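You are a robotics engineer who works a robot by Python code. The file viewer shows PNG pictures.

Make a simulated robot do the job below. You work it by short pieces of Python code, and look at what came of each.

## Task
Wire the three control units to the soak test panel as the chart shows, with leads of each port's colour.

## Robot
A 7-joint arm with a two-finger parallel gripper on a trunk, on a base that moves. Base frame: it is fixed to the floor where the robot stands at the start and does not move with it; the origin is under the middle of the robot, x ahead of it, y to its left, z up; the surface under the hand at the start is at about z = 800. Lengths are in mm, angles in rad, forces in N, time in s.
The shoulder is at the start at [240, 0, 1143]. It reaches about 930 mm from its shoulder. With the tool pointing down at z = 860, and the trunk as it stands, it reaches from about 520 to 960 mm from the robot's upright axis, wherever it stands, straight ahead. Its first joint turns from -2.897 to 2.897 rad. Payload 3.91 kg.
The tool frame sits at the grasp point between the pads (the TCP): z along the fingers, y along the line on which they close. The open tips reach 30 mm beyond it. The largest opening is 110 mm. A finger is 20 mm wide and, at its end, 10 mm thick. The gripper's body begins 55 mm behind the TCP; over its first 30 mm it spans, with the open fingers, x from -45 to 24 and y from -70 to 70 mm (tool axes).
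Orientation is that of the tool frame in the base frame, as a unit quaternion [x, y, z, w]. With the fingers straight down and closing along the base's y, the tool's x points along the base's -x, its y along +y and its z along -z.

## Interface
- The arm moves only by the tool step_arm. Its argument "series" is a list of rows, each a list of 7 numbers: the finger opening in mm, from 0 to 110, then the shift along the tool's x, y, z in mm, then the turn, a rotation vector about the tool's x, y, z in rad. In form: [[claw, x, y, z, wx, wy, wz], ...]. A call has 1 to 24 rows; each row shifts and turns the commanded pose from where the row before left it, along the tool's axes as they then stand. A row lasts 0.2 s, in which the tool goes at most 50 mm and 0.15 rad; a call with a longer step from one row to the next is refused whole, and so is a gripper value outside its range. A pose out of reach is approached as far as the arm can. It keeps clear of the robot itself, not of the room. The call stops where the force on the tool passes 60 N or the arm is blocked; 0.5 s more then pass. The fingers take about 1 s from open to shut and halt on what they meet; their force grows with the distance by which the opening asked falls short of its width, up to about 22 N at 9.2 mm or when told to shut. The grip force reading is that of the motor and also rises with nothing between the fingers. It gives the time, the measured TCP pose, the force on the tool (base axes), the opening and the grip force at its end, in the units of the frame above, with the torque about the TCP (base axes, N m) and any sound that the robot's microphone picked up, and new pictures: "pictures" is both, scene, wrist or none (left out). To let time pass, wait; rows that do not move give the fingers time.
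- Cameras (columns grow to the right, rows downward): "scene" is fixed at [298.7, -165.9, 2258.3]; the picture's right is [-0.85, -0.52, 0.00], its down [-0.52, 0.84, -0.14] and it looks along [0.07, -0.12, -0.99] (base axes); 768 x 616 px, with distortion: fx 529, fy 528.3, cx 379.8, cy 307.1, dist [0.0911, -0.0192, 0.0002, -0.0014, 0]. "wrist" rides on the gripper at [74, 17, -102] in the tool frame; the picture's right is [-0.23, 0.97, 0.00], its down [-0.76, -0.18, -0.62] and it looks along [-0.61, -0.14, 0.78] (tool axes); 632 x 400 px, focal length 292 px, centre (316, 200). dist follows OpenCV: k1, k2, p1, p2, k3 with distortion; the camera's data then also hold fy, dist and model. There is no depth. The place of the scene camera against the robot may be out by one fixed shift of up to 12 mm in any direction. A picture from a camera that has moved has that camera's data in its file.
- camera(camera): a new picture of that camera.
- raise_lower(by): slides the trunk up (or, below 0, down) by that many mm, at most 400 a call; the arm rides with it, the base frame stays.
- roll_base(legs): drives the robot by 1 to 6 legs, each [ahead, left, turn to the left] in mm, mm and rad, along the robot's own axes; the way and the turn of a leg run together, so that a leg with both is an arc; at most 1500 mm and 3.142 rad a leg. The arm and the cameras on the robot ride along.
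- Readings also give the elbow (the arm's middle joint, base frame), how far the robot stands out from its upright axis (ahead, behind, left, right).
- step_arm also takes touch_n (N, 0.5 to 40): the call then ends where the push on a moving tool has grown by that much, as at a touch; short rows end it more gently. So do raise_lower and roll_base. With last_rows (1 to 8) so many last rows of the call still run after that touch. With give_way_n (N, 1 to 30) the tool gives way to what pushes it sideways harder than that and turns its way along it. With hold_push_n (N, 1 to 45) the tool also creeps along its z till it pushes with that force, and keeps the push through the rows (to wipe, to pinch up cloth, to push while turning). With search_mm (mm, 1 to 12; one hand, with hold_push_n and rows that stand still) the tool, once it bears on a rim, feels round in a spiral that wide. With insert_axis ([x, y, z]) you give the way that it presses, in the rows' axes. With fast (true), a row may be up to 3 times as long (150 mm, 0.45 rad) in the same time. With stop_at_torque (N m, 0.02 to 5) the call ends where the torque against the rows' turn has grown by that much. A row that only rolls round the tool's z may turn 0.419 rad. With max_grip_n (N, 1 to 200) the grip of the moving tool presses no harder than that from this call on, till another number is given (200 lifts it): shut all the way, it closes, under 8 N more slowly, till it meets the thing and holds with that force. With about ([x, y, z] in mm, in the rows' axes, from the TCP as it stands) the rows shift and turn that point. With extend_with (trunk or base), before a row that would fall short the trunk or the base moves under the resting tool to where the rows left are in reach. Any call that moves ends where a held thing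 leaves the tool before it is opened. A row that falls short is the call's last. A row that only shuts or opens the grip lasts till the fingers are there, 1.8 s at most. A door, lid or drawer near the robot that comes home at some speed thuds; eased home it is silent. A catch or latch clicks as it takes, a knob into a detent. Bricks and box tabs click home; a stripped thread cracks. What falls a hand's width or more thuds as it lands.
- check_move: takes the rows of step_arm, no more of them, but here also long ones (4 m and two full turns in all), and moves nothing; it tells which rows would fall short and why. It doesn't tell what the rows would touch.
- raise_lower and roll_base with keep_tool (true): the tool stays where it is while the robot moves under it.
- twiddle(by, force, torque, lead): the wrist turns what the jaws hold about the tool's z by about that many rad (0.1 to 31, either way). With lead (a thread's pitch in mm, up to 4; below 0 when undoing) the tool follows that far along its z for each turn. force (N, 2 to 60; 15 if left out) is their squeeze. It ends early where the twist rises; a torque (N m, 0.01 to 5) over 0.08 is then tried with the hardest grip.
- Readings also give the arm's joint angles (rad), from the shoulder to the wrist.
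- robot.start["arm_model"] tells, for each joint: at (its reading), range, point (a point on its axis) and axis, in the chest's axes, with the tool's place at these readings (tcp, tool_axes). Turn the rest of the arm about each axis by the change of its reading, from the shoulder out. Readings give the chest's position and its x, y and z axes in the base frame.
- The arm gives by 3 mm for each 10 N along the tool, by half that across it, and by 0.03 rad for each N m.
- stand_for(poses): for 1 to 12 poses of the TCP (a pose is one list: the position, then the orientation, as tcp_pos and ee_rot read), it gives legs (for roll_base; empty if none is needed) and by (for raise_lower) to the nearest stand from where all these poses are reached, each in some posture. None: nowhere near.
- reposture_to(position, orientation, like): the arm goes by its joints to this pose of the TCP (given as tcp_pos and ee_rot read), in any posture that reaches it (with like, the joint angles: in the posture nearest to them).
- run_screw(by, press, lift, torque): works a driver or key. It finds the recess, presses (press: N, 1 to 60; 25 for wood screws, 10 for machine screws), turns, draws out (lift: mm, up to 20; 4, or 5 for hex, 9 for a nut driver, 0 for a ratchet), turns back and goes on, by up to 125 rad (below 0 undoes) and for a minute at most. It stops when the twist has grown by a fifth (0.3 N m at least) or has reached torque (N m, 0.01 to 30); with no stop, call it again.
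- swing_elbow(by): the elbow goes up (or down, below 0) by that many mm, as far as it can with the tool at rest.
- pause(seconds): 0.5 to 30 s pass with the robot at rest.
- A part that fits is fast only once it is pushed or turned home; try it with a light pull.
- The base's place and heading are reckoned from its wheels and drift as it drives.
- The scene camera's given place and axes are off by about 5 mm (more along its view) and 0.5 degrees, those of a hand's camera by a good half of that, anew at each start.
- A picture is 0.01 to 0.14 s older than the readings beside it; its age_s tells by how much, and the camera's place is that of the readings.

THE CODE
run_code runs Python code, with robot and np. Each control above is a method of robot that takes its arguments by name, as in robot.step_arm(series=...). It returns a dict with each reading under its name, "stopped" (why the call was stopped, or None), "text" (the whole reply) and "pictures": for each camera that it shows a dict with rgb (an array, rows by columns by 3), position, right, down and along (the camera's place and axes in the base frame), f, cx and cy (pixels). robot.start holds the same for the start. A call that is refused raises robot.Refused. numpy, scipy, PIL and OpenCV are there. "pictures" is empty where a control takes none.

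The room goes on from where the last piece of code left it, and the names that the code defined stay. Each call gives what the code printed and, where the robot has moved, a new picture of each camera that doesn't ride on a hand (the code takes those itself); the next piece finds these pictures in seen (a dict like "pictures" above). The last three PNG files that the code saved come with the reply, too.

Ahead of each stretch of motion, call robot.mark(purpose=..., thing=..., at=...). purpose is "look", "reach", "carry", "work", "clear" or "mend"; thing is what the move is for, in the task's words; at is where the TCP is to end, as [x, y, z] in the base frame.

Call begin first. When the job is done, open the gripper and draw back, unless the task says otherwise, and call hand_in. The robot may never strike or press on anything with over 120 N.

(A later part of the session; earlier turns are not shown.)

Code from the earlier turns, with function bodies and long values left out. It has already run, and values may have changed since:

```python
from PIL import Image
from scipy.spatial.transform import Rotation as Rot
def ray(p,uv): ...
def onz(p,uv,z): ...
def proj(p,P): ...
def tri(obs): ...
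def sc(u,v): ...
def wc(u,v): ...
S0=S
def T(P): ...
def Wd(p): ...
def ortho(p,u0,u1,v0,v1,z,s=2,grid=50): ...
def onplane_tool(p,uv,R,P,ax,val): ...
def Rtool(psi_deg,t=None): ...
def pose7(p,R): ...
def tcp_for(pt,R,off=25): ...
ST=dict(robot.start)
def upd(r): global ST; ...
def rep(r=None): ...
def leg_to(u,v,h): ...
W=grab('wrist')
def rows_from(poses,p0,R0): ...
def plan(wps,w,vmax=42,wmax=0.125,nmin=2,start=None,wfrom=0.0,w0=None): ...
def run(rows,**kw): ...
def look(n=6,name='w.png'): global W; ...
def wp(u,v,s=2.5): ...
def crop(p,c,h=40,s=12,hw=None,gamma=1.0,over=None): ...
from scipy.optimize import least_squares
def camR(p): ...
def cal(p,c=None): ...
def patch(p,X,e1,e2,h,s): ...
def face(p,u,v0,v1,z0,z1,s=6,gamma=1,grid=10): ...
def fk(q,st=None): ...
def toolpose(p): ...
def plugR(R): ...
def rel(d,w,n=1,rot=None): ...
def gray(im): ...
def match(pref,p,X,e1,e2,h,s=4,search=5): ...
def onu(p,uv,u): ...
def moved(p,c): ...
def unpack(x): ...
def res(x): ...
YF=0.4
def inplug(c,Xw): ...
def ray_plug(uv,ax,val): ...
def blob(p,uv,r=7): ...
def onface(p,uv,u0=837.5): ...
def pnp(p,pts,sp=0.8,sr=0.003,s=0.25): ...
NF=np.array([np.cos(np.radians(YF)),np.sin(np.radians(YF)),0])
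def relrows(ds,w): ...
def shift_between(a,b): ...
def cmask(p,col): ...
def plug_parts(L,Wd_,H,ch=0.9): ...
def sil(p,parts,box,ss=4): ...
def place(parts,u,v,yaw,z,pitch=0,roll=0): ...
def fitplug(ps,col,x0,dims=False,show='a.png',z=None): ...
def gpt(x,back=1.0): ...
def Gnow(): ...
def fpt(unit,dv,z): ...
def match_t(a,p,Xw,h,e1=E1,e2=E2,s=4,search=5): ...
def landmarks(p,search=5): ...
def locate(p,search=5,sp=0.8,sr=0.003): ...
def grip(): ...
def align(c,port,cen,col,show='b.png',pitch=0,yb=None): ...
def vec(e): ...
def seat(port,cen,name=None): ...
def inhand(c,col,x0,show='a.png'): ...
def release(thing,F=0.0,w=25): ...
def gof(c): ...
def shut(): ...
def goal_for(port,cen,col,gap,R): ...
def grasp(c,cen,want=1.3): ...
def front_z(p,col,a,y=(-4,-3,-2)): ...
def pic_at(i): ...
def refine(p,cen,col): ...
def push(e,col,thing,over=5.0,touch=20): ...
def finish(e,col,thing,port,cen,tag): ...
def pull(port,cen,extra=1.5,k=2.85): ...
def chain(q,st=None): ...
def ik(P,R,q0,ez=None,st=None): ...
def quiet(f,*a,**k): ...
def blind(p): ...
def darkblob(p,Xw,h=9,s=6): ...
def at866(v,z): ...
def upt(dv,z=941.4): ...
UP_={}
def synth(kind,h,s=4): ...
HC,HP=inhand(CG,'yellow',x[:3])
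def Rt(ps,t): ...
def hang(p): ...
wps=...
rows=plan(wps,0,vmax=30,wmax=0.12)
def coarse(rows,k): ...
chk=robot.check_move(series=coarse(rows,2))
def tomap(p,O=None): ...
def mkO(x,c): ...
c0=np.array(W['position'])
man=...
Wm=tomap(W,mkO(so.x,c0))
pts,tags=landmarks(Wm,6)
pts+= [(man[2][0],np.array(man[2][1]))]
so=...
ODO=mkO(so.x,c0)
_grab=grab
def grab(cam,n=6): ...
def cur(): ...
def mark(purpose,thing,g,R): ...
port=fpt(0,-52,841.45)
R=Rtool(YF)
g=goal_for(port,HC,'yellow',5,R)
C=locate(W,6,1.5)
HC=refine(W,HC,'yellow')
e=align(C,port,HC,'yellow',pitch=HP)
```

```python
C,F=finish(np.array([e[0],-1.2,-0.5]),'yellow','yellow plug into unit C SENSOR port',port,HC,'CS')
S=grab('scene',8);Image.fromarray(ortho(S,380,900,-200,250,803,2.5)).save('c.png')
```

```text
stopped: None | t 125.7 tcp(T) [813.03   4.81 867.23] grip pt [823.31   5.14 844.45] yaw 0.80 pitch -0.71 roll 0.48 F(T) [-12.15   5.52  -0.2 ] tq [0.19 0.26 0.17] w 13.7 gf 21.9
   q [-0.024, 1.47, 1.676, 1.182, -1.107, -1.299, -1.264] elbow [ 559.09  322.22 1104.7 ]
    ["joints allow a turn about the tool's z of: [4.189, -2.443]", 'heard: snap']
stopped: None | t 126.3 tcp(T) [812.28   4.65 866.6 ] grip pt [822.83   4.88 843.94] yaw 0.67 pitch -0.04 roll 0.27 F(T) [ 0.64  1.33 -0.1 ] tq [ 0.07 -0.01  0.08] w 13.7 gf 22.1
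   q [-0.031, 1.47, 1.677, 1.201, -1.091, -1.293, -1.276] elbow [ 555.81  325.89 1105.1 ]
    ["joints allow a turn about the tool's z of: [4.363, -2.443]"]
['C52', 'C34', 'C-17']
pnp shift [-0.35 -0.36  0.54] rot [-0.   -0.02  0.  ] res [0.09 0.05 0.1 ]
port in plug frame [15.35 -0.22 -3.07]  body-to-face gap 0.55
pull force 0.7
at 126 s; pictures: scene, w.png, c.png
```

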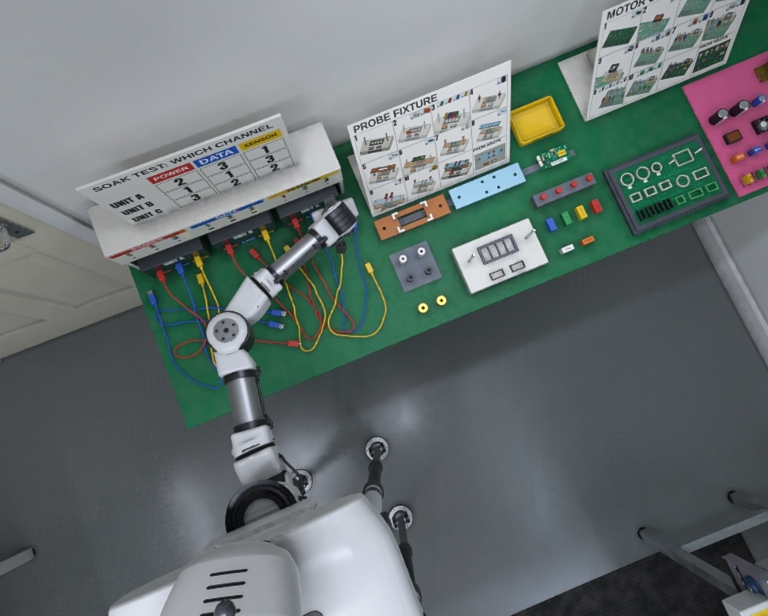

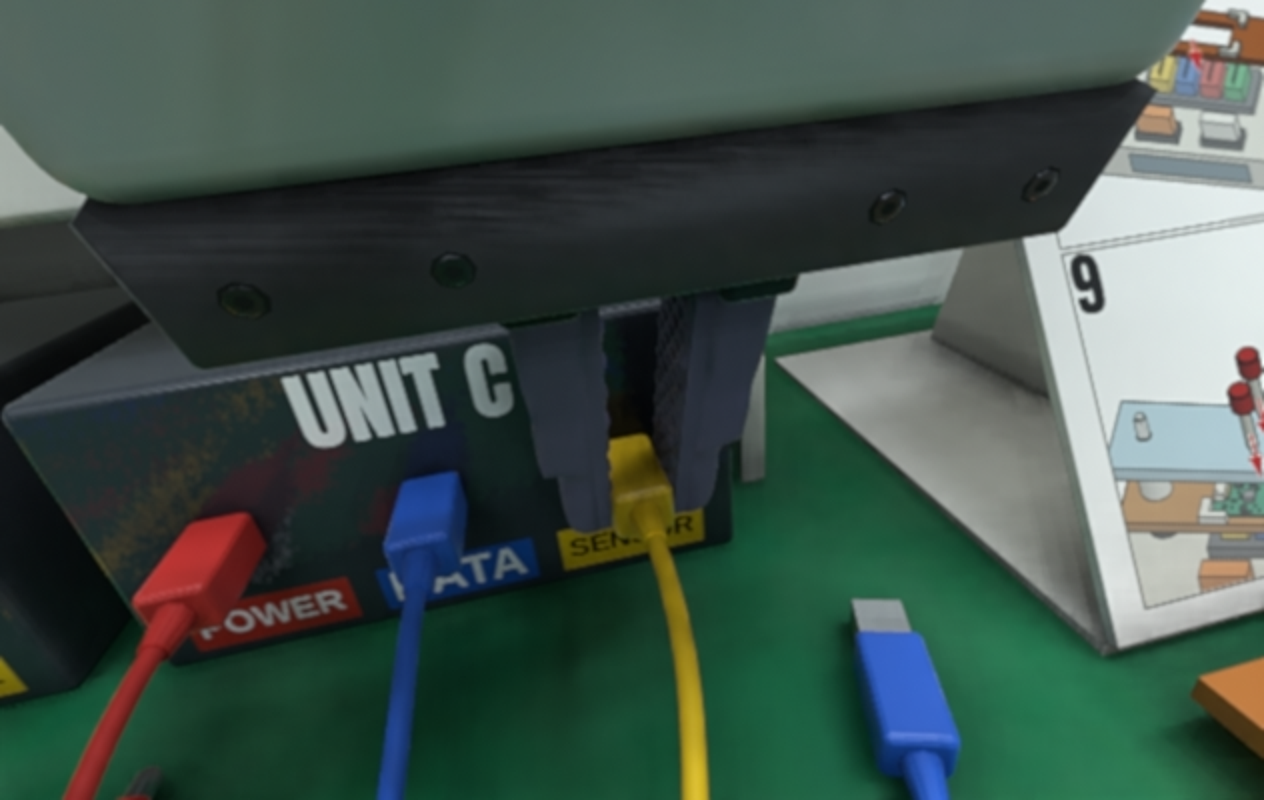

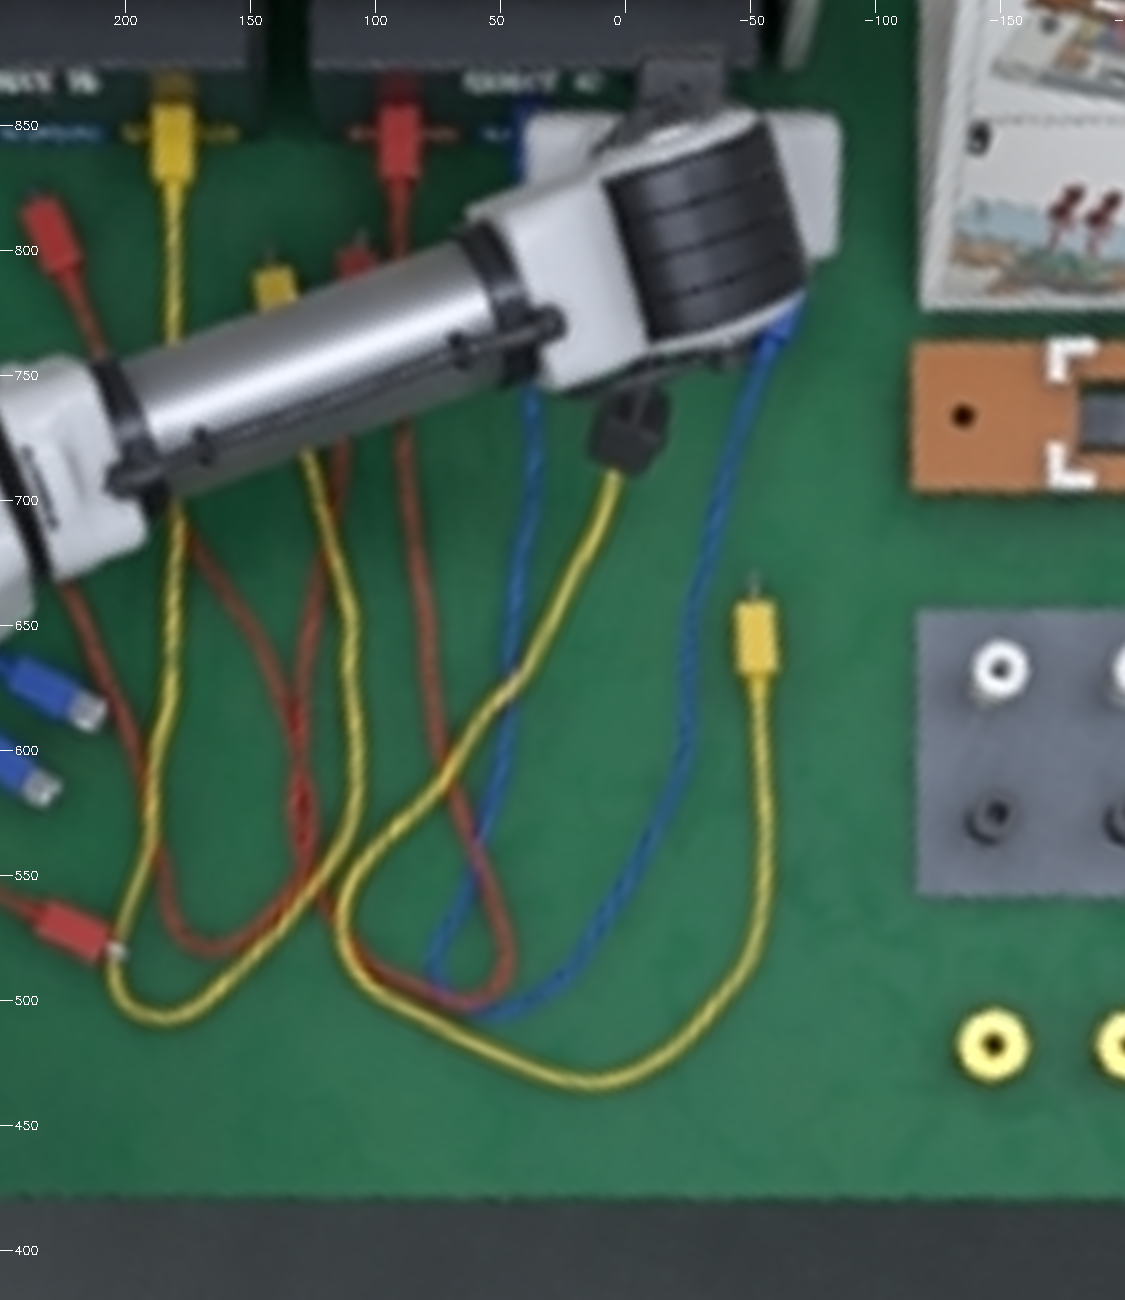

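```python
def pull(port,cen,d=7.0):
    run(relrows([-NF*d*0.6,-NF*d*0.4],0));c=seat(port,cen);F=T(ST['ft_force'])@NF;print('pull force %.1f'%F);return c,F
run(relrows([-NF*1.8],0));C=seat(port,HC);F=T(ST['ft_force'])@NF;print('pull',F)
C=release('yellow plug in unit C SENSOR port',F)
g0=gof(C);R=Rtool(1);gh=np.array([628,-33,848])
mark('reach','third yellow lead, other plug',(633,-33,810),R)
r=run(plan([(g0+[-12,0,24],Rtool(YF)),((700,-22,880),R),(gh,R)],24,vmax=40,start=toolpose(C)));look()
CH=locate(W,6,1.2);xh=fitplug([CH],'yellow',(634,-33,1),show='b.png');fitplug([CH],'yellow',xh,dims=True,show=None)
```

```text
stopped: None | t 126.7 tcp(T) [812.59   5.04 867.32] grip pt [823.29   5.17 844.72] yaw 0.56 pitch 0.34 roll 0.08 F(T) [ 5.47 -0.73 -1.  ] tq [-0.01 -0.09 -0.02] w 13.7 gf 21.9
   q [-0.037, 1.47, 1.677, 1.21, -1.084, -1.292, -1.281] elbow [ 556.45  326.72 1107.2 ]
    ["joints allow a turn about the tool's z of: [4.363, -2.443]"]
['C52', 'C34', 'C-17']
pnp shift [-0.71 -0.49 -0.09] rot [ 0.    0.06 -0.03] res [0.08 0.05 0.08]
port in plug frame [15.36 -0.28 -3.14]  body-to-face gap 0.56
pull 5.4634617954392075
['C52', 'C34', 'C-17']
pnp shift [-1.42 -0.5   0.04] rot [-0.03  0.08  0.07] res [0.06 0.06 0.12]
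stopped: None | t 129.6 tcp(T) [619.14 -32.18 870.06] grip pt [629.66 -32.02 847.38] yaw 0.87 pitch -0.11 roll 0.01 F(T) [-0.06  0.08  0.8 ] tq [ 0.   -0.04  0.  ] w 24.0 gf 0.0
   q [-0.044, 1.504, 1.728, 1.775, -1.047, -1.52, -1.799] elbow [ 560.55  330.44 1111.5 ]
    ["joints allow a turn about the tool's z of: [4.887, -1.92]"]
['C0', 'C-17', 'B-17', 'B-68']
pnp shift [-1.55 -0.85  1.84] rot [ 0.06 -0.09  0.07] res [0.21 0.02 0.07 0.16]
yellow [641.47 -33.11   2.86]
yellow [641.5  -33.11   2.59  28.8   14.42  12.34]
at 130 s; pictures: scene, w.png, b.png
```

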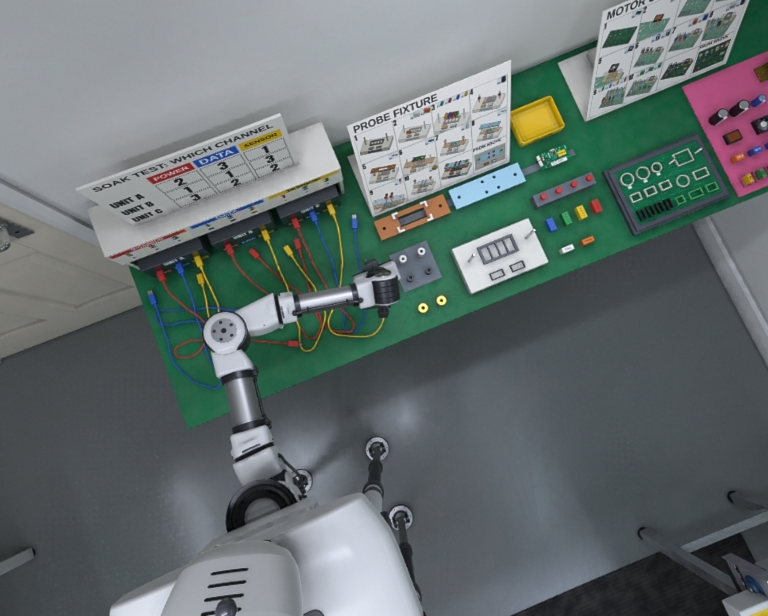

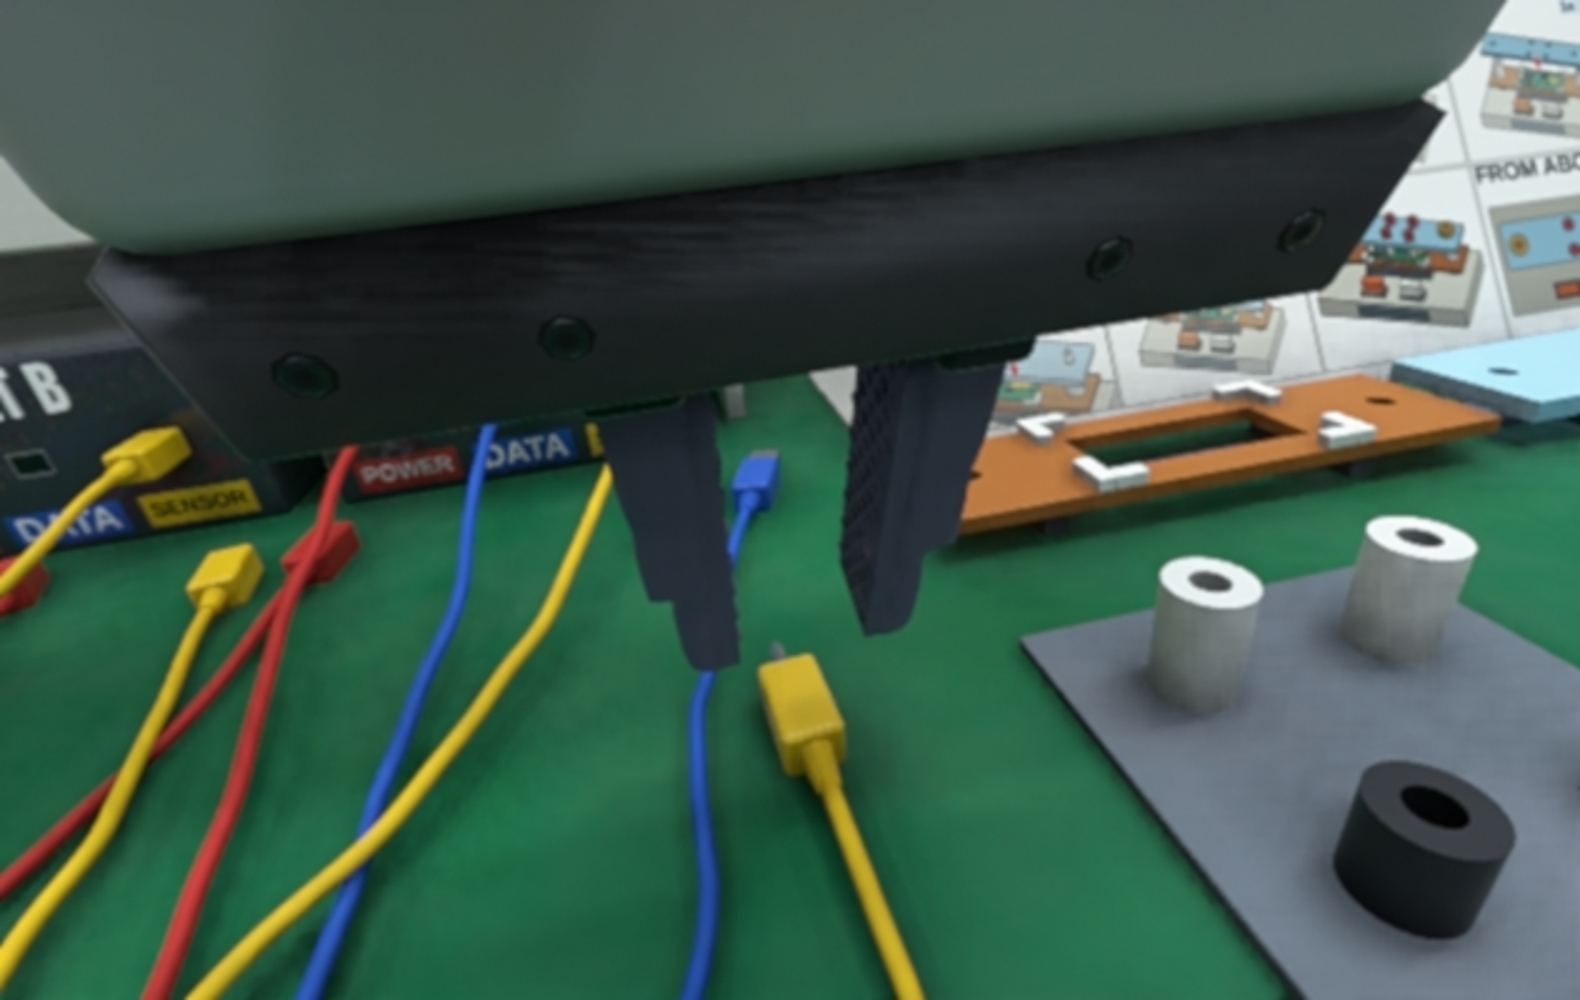

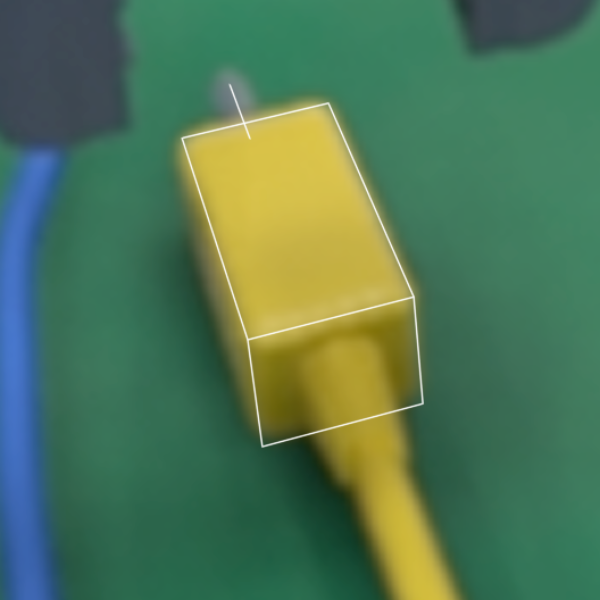

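```python
x=xh.copy();g=gpt(x,1.5);R=Rtool(x[2]-0.5)
mark('reach','third yellow lead, other plug',g,R)
r=run(plan([(g+[-1,0,16],R),(g,R)],21,vmax=22,start=toolpose(CH)));look()
def locate2(p,search=6,sp=1.0):
    c=quiet(blind,p);pts,tags=landmarks(c,search);print(tags)
    if not pts: return c
    def f(x):
        q=moved(c,x);return np.concatenate([x[:3]/[sp,sp,0.45],x[3:]/0.003]+[(proj(q,Xw)[0]-uv)/0.25 for Xw,uv in pts])
    so=least_squares(f,np.zeros(6),loss='soft_l1');q=moved(c,so.x)
    print('shift',T(so.x[:3]),'rot',T(so.x[3:])*57.3,'res',np.array([np.linalg.norm(proj(q,Xw)[0]-uv) for Xw,uv in pts]));return q
CG=locate2(W);HC,HP=inhand(CG,'yellow',x[:3])
```

```text
stopped: None | t 130.9 tcp(T) [630.63 -32.8  831.02] grip pt [641.12 -32.34 808.33] yaw 2.34 pitch -0.17 roll 0.07 F(T) [ 0.44 -1.29  0.4 ] tq [-0.    0.02  0.01] w 20.9 gf 0.0
   q [-0.026, 1.447, 1.78, 1.698, -0.99, -1.47, -1.803] elbow [ 552.42  325.29 1091.7 ]
    ["joints allow a turn about the tool's z of: [4.887, -2.094]"]
['B-17']
shift [ 0.17 -0.14  0.05] rot [ 0.02 -0.05 -0.04] res [0.02]
yellow [642.02 -32.12   3.41]
G [641.34 -32.53 809.97] in hand centre [ 1.1   0.38 -4.02] yaw 1.11 pitch 0.12
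at 131 s; pictures: scene, w.png, a.png
```

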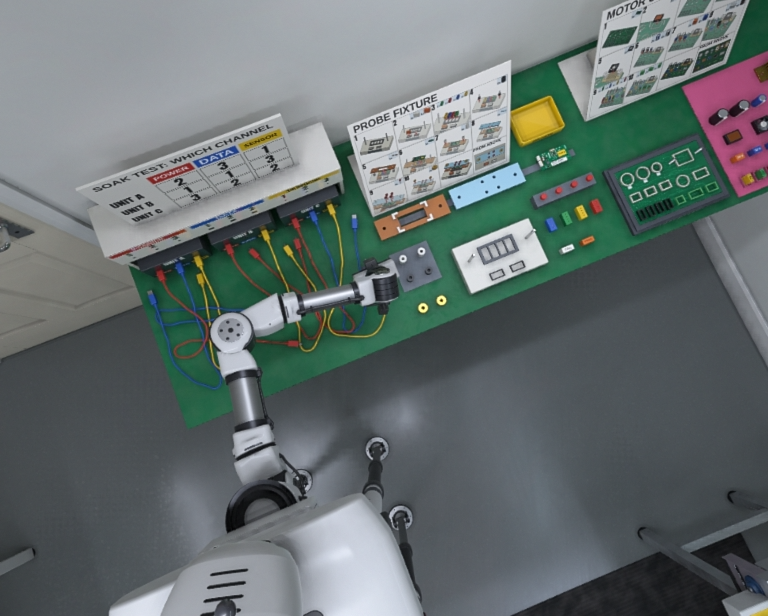

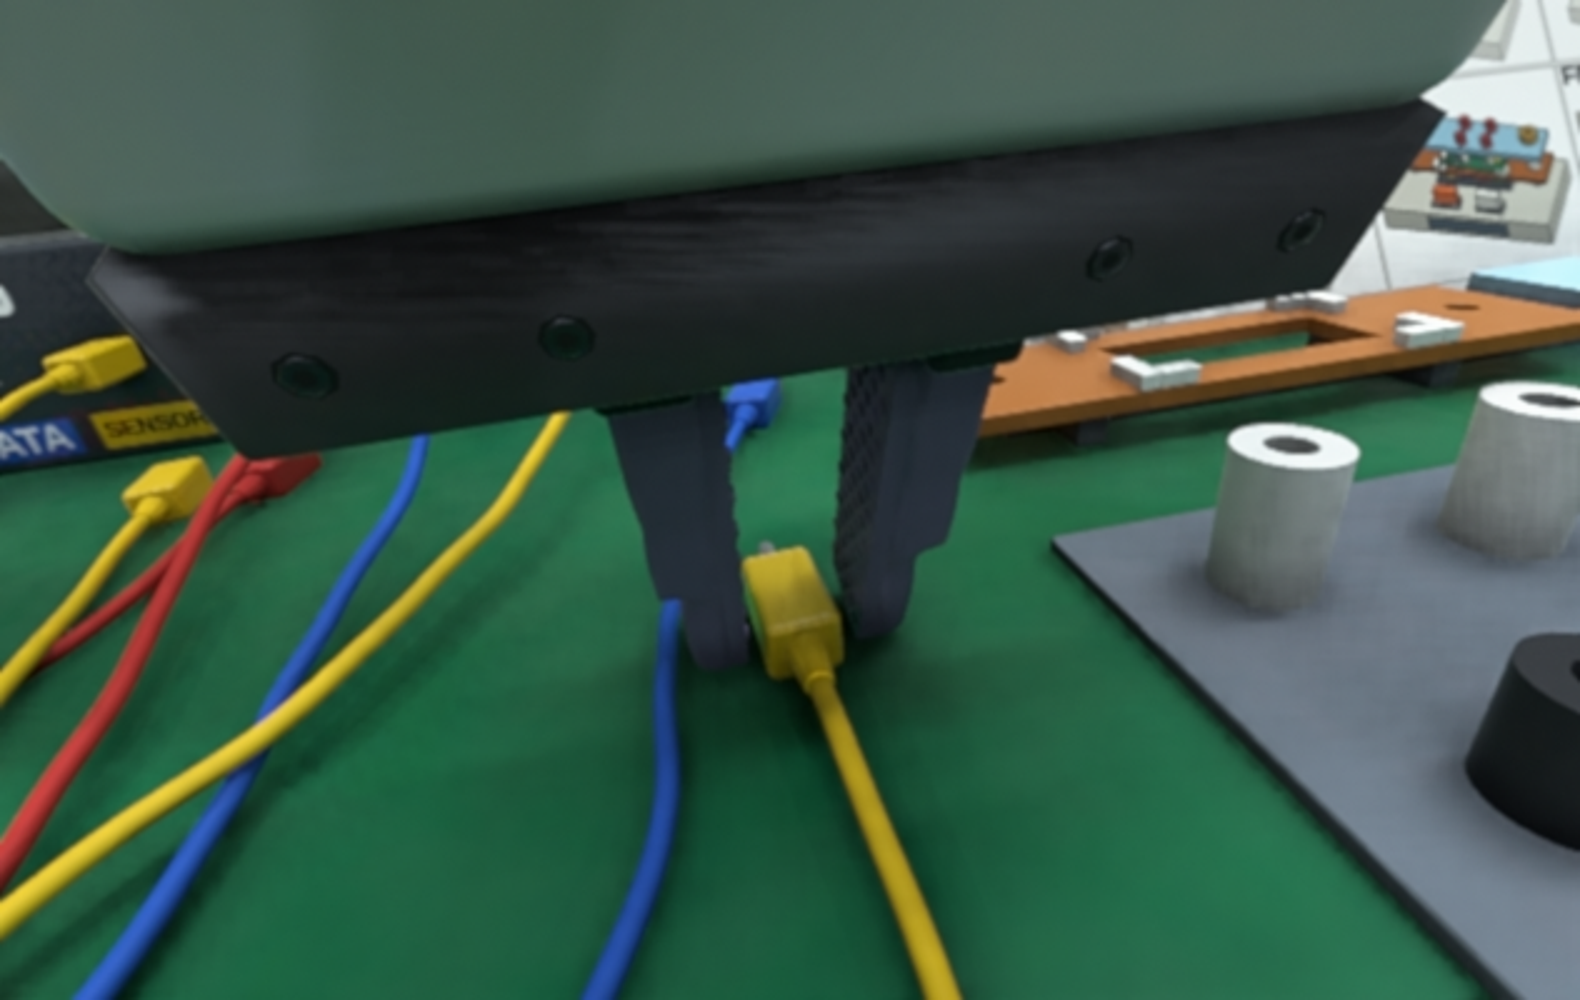

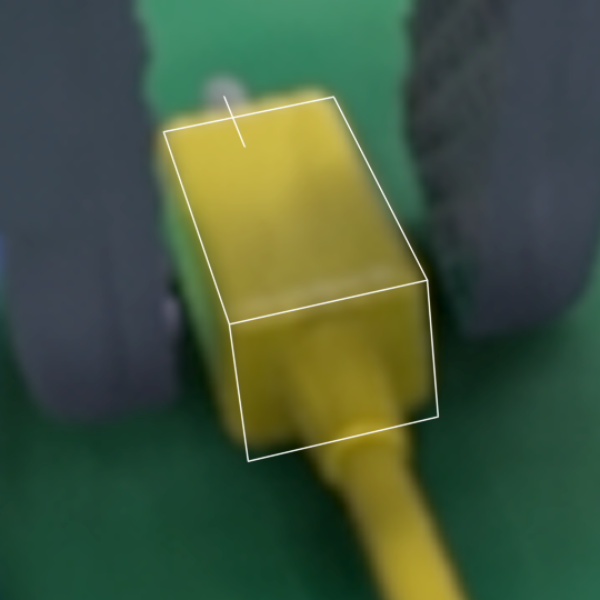

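```python
shut();HC=HC+[0.35,0,0]
port=upt(UP_['S2']);R=Rtool(YF)
g=goal_for(port,HC,'yellow',6,R);print(g)
mark('carry','yellow lead of unit C to panel SENSOR 2',g,R)
g0=gof(CG)
r=run(plan([(g0+[14,4,45],Rtool(3)),((735,25,925),Rtool(3)),(g+[-22,-2,0],R),(g,R)],0,vmax=38,start=toolpose(CG)));look()
C=locate(W,6,1.5);HC=refine(W,HC,'yellow');e=align(C,port,HC,'yellow',pitch=HP)
Image.fromarray(S0['rgb']).rotate(-20,center=(190,165),resample=Image.BICUBIC).crop((70,130,310,215)).resize((1440,680),Image.LANCZOS).save('a.png')
```

```text
width 14.1 grip 21.8 F [ 0.56 -0.09 -0.4 ]
[823.11  48.2  945.42]
stopped: None | t 134.1 tcp(T) [813.79  49.36 966.26] grip pt [824.28  49.42 943.56] yaw 0.79 pitch -0.20 roll -0.22 F(T) [-0.07 -0.42  0.9 ] tq [-0.03  0.    0.02] w 14.0 gf 22.1
   q [-0.171, 1.618, 1.595, 1.356, -1.215, -1.401, -1.237] elbow [ 558.94  377.31 1158.5 ]
    ["joints allow a turn about the tool's z of: [4.189, -2.967]"]
['C18', 'D3', 'S1', 'S3']
pnp shift [-2.13 -0.92  0.3 ] rot [ 0.   -0.08 -0.02] res [0.08 0.03 0.04 0.09]
height from edge -3.65, from bench -4.02
G [822.31  48.74 944.14] to go (in, left, up): [ 6.8  -0.72  0.91]
at 134 s; pictures: scene, w.png, b.png, a.png
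```

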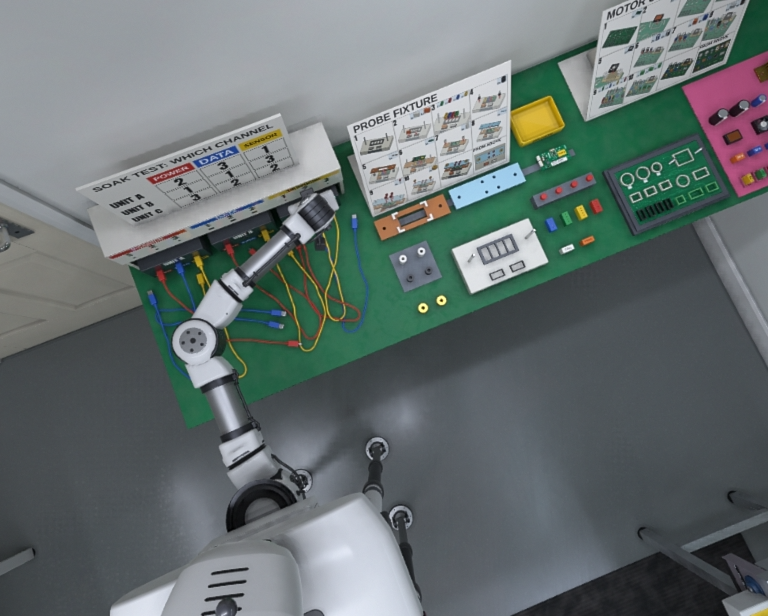

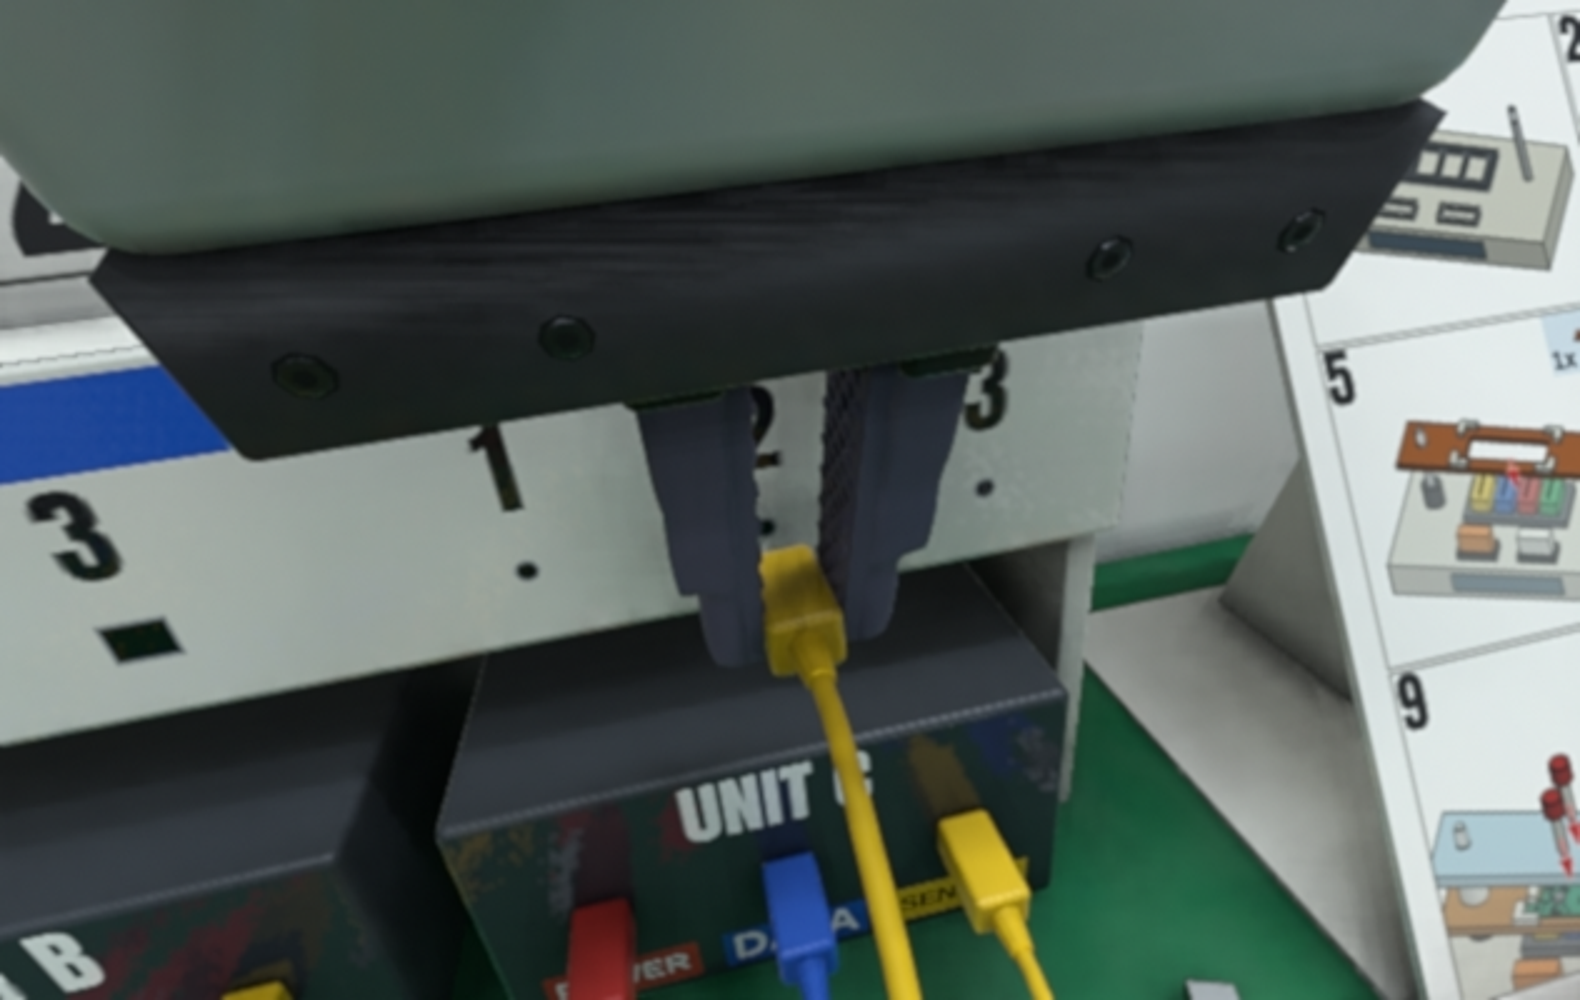

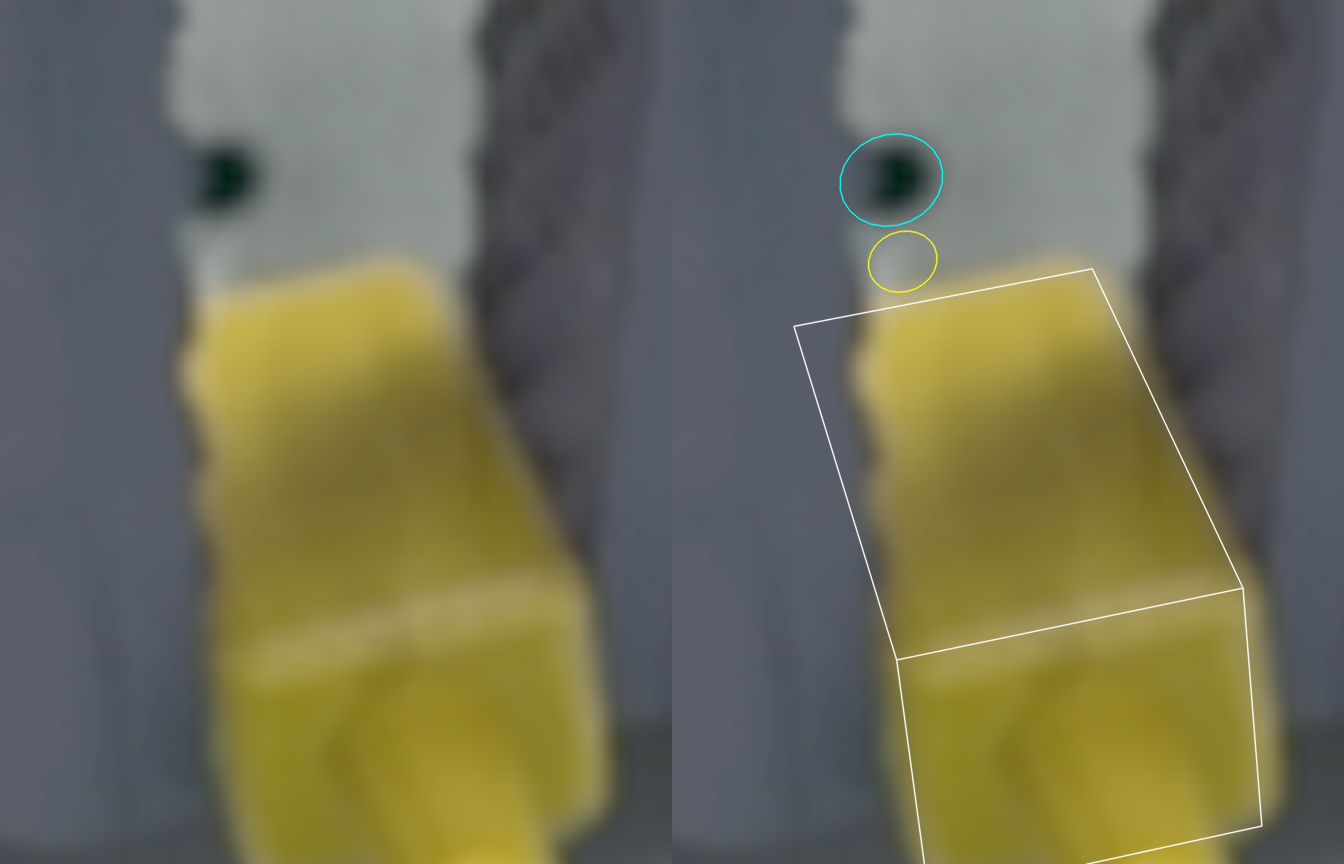

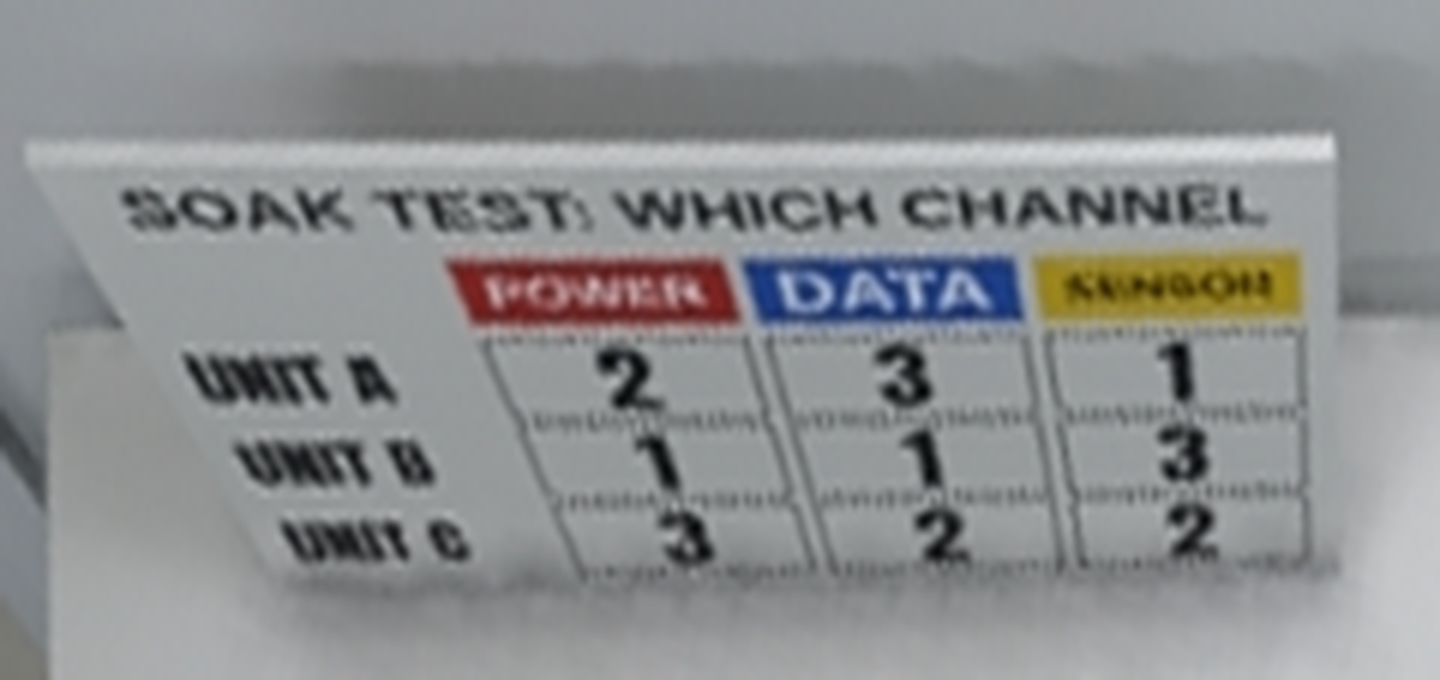

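```python
C,F=finish(np.array([e[0],-0.55,0.85]),'yellow','yellow plug into panel SENSOR 2',port,HC,'S2')
S=grab('scene',8);Image.fromarray(ortho(S,380,900,-150,300,803,2.5)).save('c.png')
```

```text
stopped: None | t 136.8 tcp(T) [835.05  49.   967.3 ] grip pt [845.34  49.06 944.52] yaw 0.58 pitch -0.67 roll -0.11 F(T) [-8.71  2.82 -2.3 ] tq [0.07 0.31 0.1 ] w 14.0 gf 22.1
   q [-0.134, 1.607, 1.583, 1.246, -1.223, -1.391, -1.159] elbow [ 561.    362.87 1152.5 ]
    ["joints allow a turn about the tool's z of: [4.189, -1.92]", 'heard: snap']
stopped: None | t 137.3 tcp(T) [834.67  49.08 965.45] grip pt [845.24  49.12 942.79] yaw 0.64 pitch 0.01 roll -0.19 F(T) [ 5.46  0.99 -3.9 ] tq [ 0.02 -0.05  0.04] w 14.0 gf 21.8
   q [-0.143, 1.606, 1.583, 1.269, -1.208, -1.386, -1.176] elbow [ 561.89  367.96 1151.  ]
    ["joints allow a turn about the tool's z of: [4.189, -1.92]"]
['S1', 'S3']
pnp shift [-2.04 -0.63  1.19] rot [-0.05 -0.01 -0.01] res [0.08 0.1 ]
port in plug frame [14.34  0.14 -2.62]  body-to-face gap -0.11
pull force 5.5
at 137 s; pictures: scene, w.png, c.png
```

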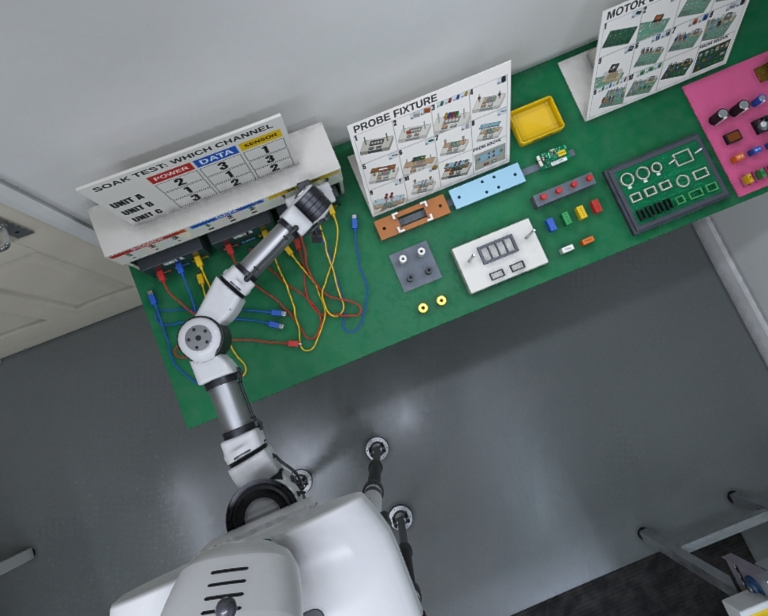

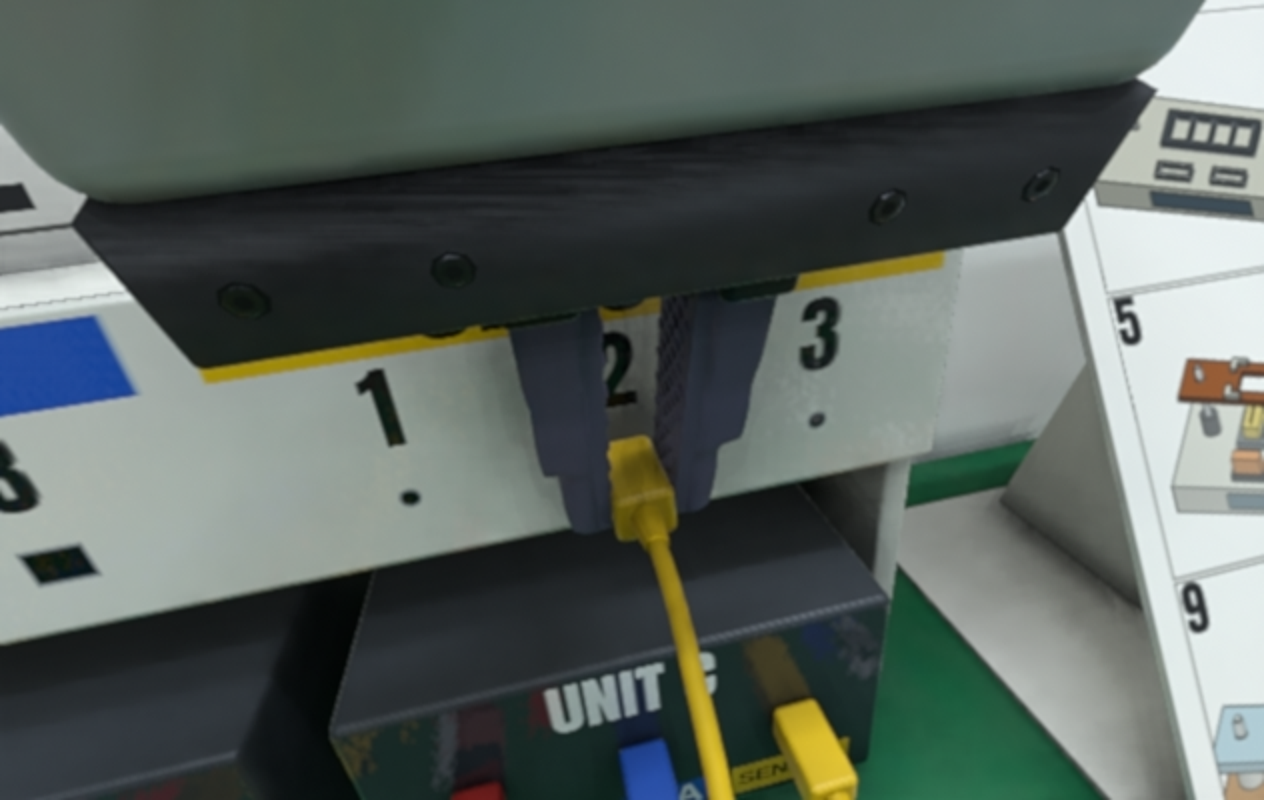

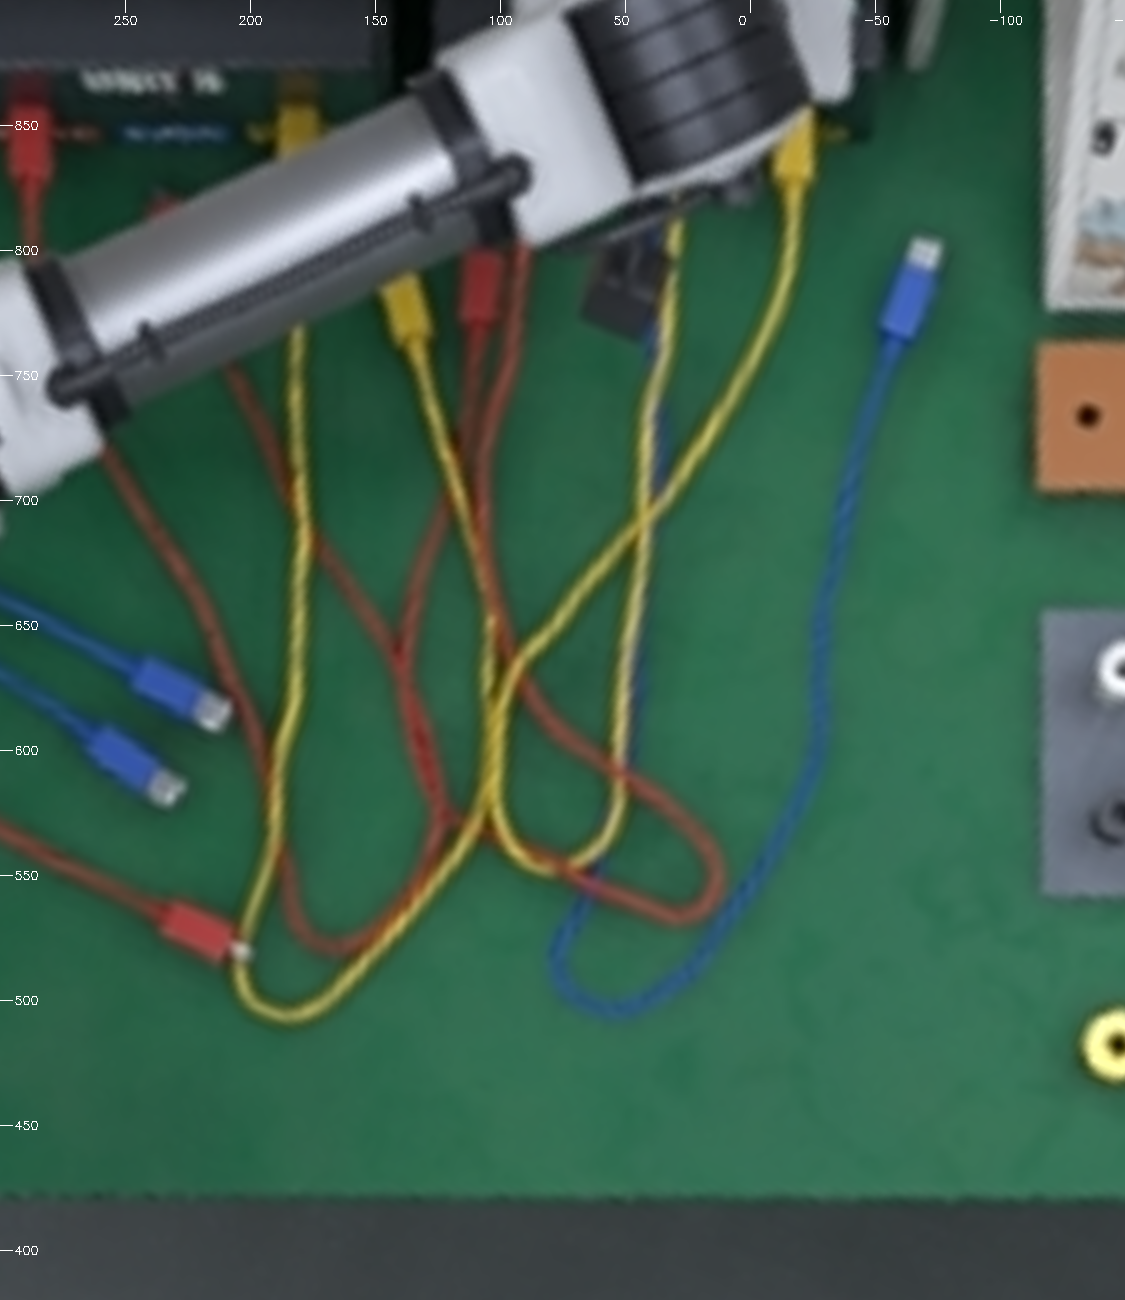

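```python
print('edge now',front_z(W,'yellow',14.34)-6.55)
C=release('yellow plug in panel SENSOR 2',F)
g0=gof(C);R=Rtool(11);gh=np.array([757,157,852])
mark('reach','yellow lead of unit B, free plug',(765,158,810),R)
r=run(plan([(g0+[-12,0,24],Rtool(YF)),((790,125,950),Rtool(6)),((760,155,890),R),(gh,R)],22,vmax=38,start=toolpose(C)));look()
CH=locate2(W);xh=fitplug([CH],'yellow',(768,158,12),show='b.png');xr2=fitplug([CH],'red',(776,127,-3),show='a.png')
```

```text
edge now -3.4333333333333287
['S1', 'S3']
pnp shift [-0.79 -0.93  0.47] rot [-0.07 -0.02 -0.09] res [0.02 0.06]
stopped: None | t 140.6 tcp(T) [747.99 157.78 874.4 ] grip pt [758.31 159.7  851.71] yaw 10.72 pitch -0.15 roll -0.08 F(T) [0.39 0.65 0.1 ] tq [0.   0.   0.04] w 22.0 gf 0.0
   q [-0.469, 1.501, 1.733, 1.758, -1.033, -1.403, -1.557] elbow [ 536.36  480.24 1117.4 ]
    ["joints allow a turn about the tool's z of: [4.712, -2.443]"]
['C18', 'C0', 'C-68', 'B69', 'B52', 'B34', 'B18', 'B0', 'B-17', 'B0p', 'A-68']
shift [-1.86 -3.51  0.06] rot [ 0.13 -0.02 -0.01] res [0.25 0.07 0.18 0.28 0.11 0.04 0.08 0.09 0.2  0.18 0.77]
yellow [772.19 156.19  15.72]
red [779.26 126.25  -4.65]
at 141 s; pictures: scene, w.png, b.png, a.png
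```

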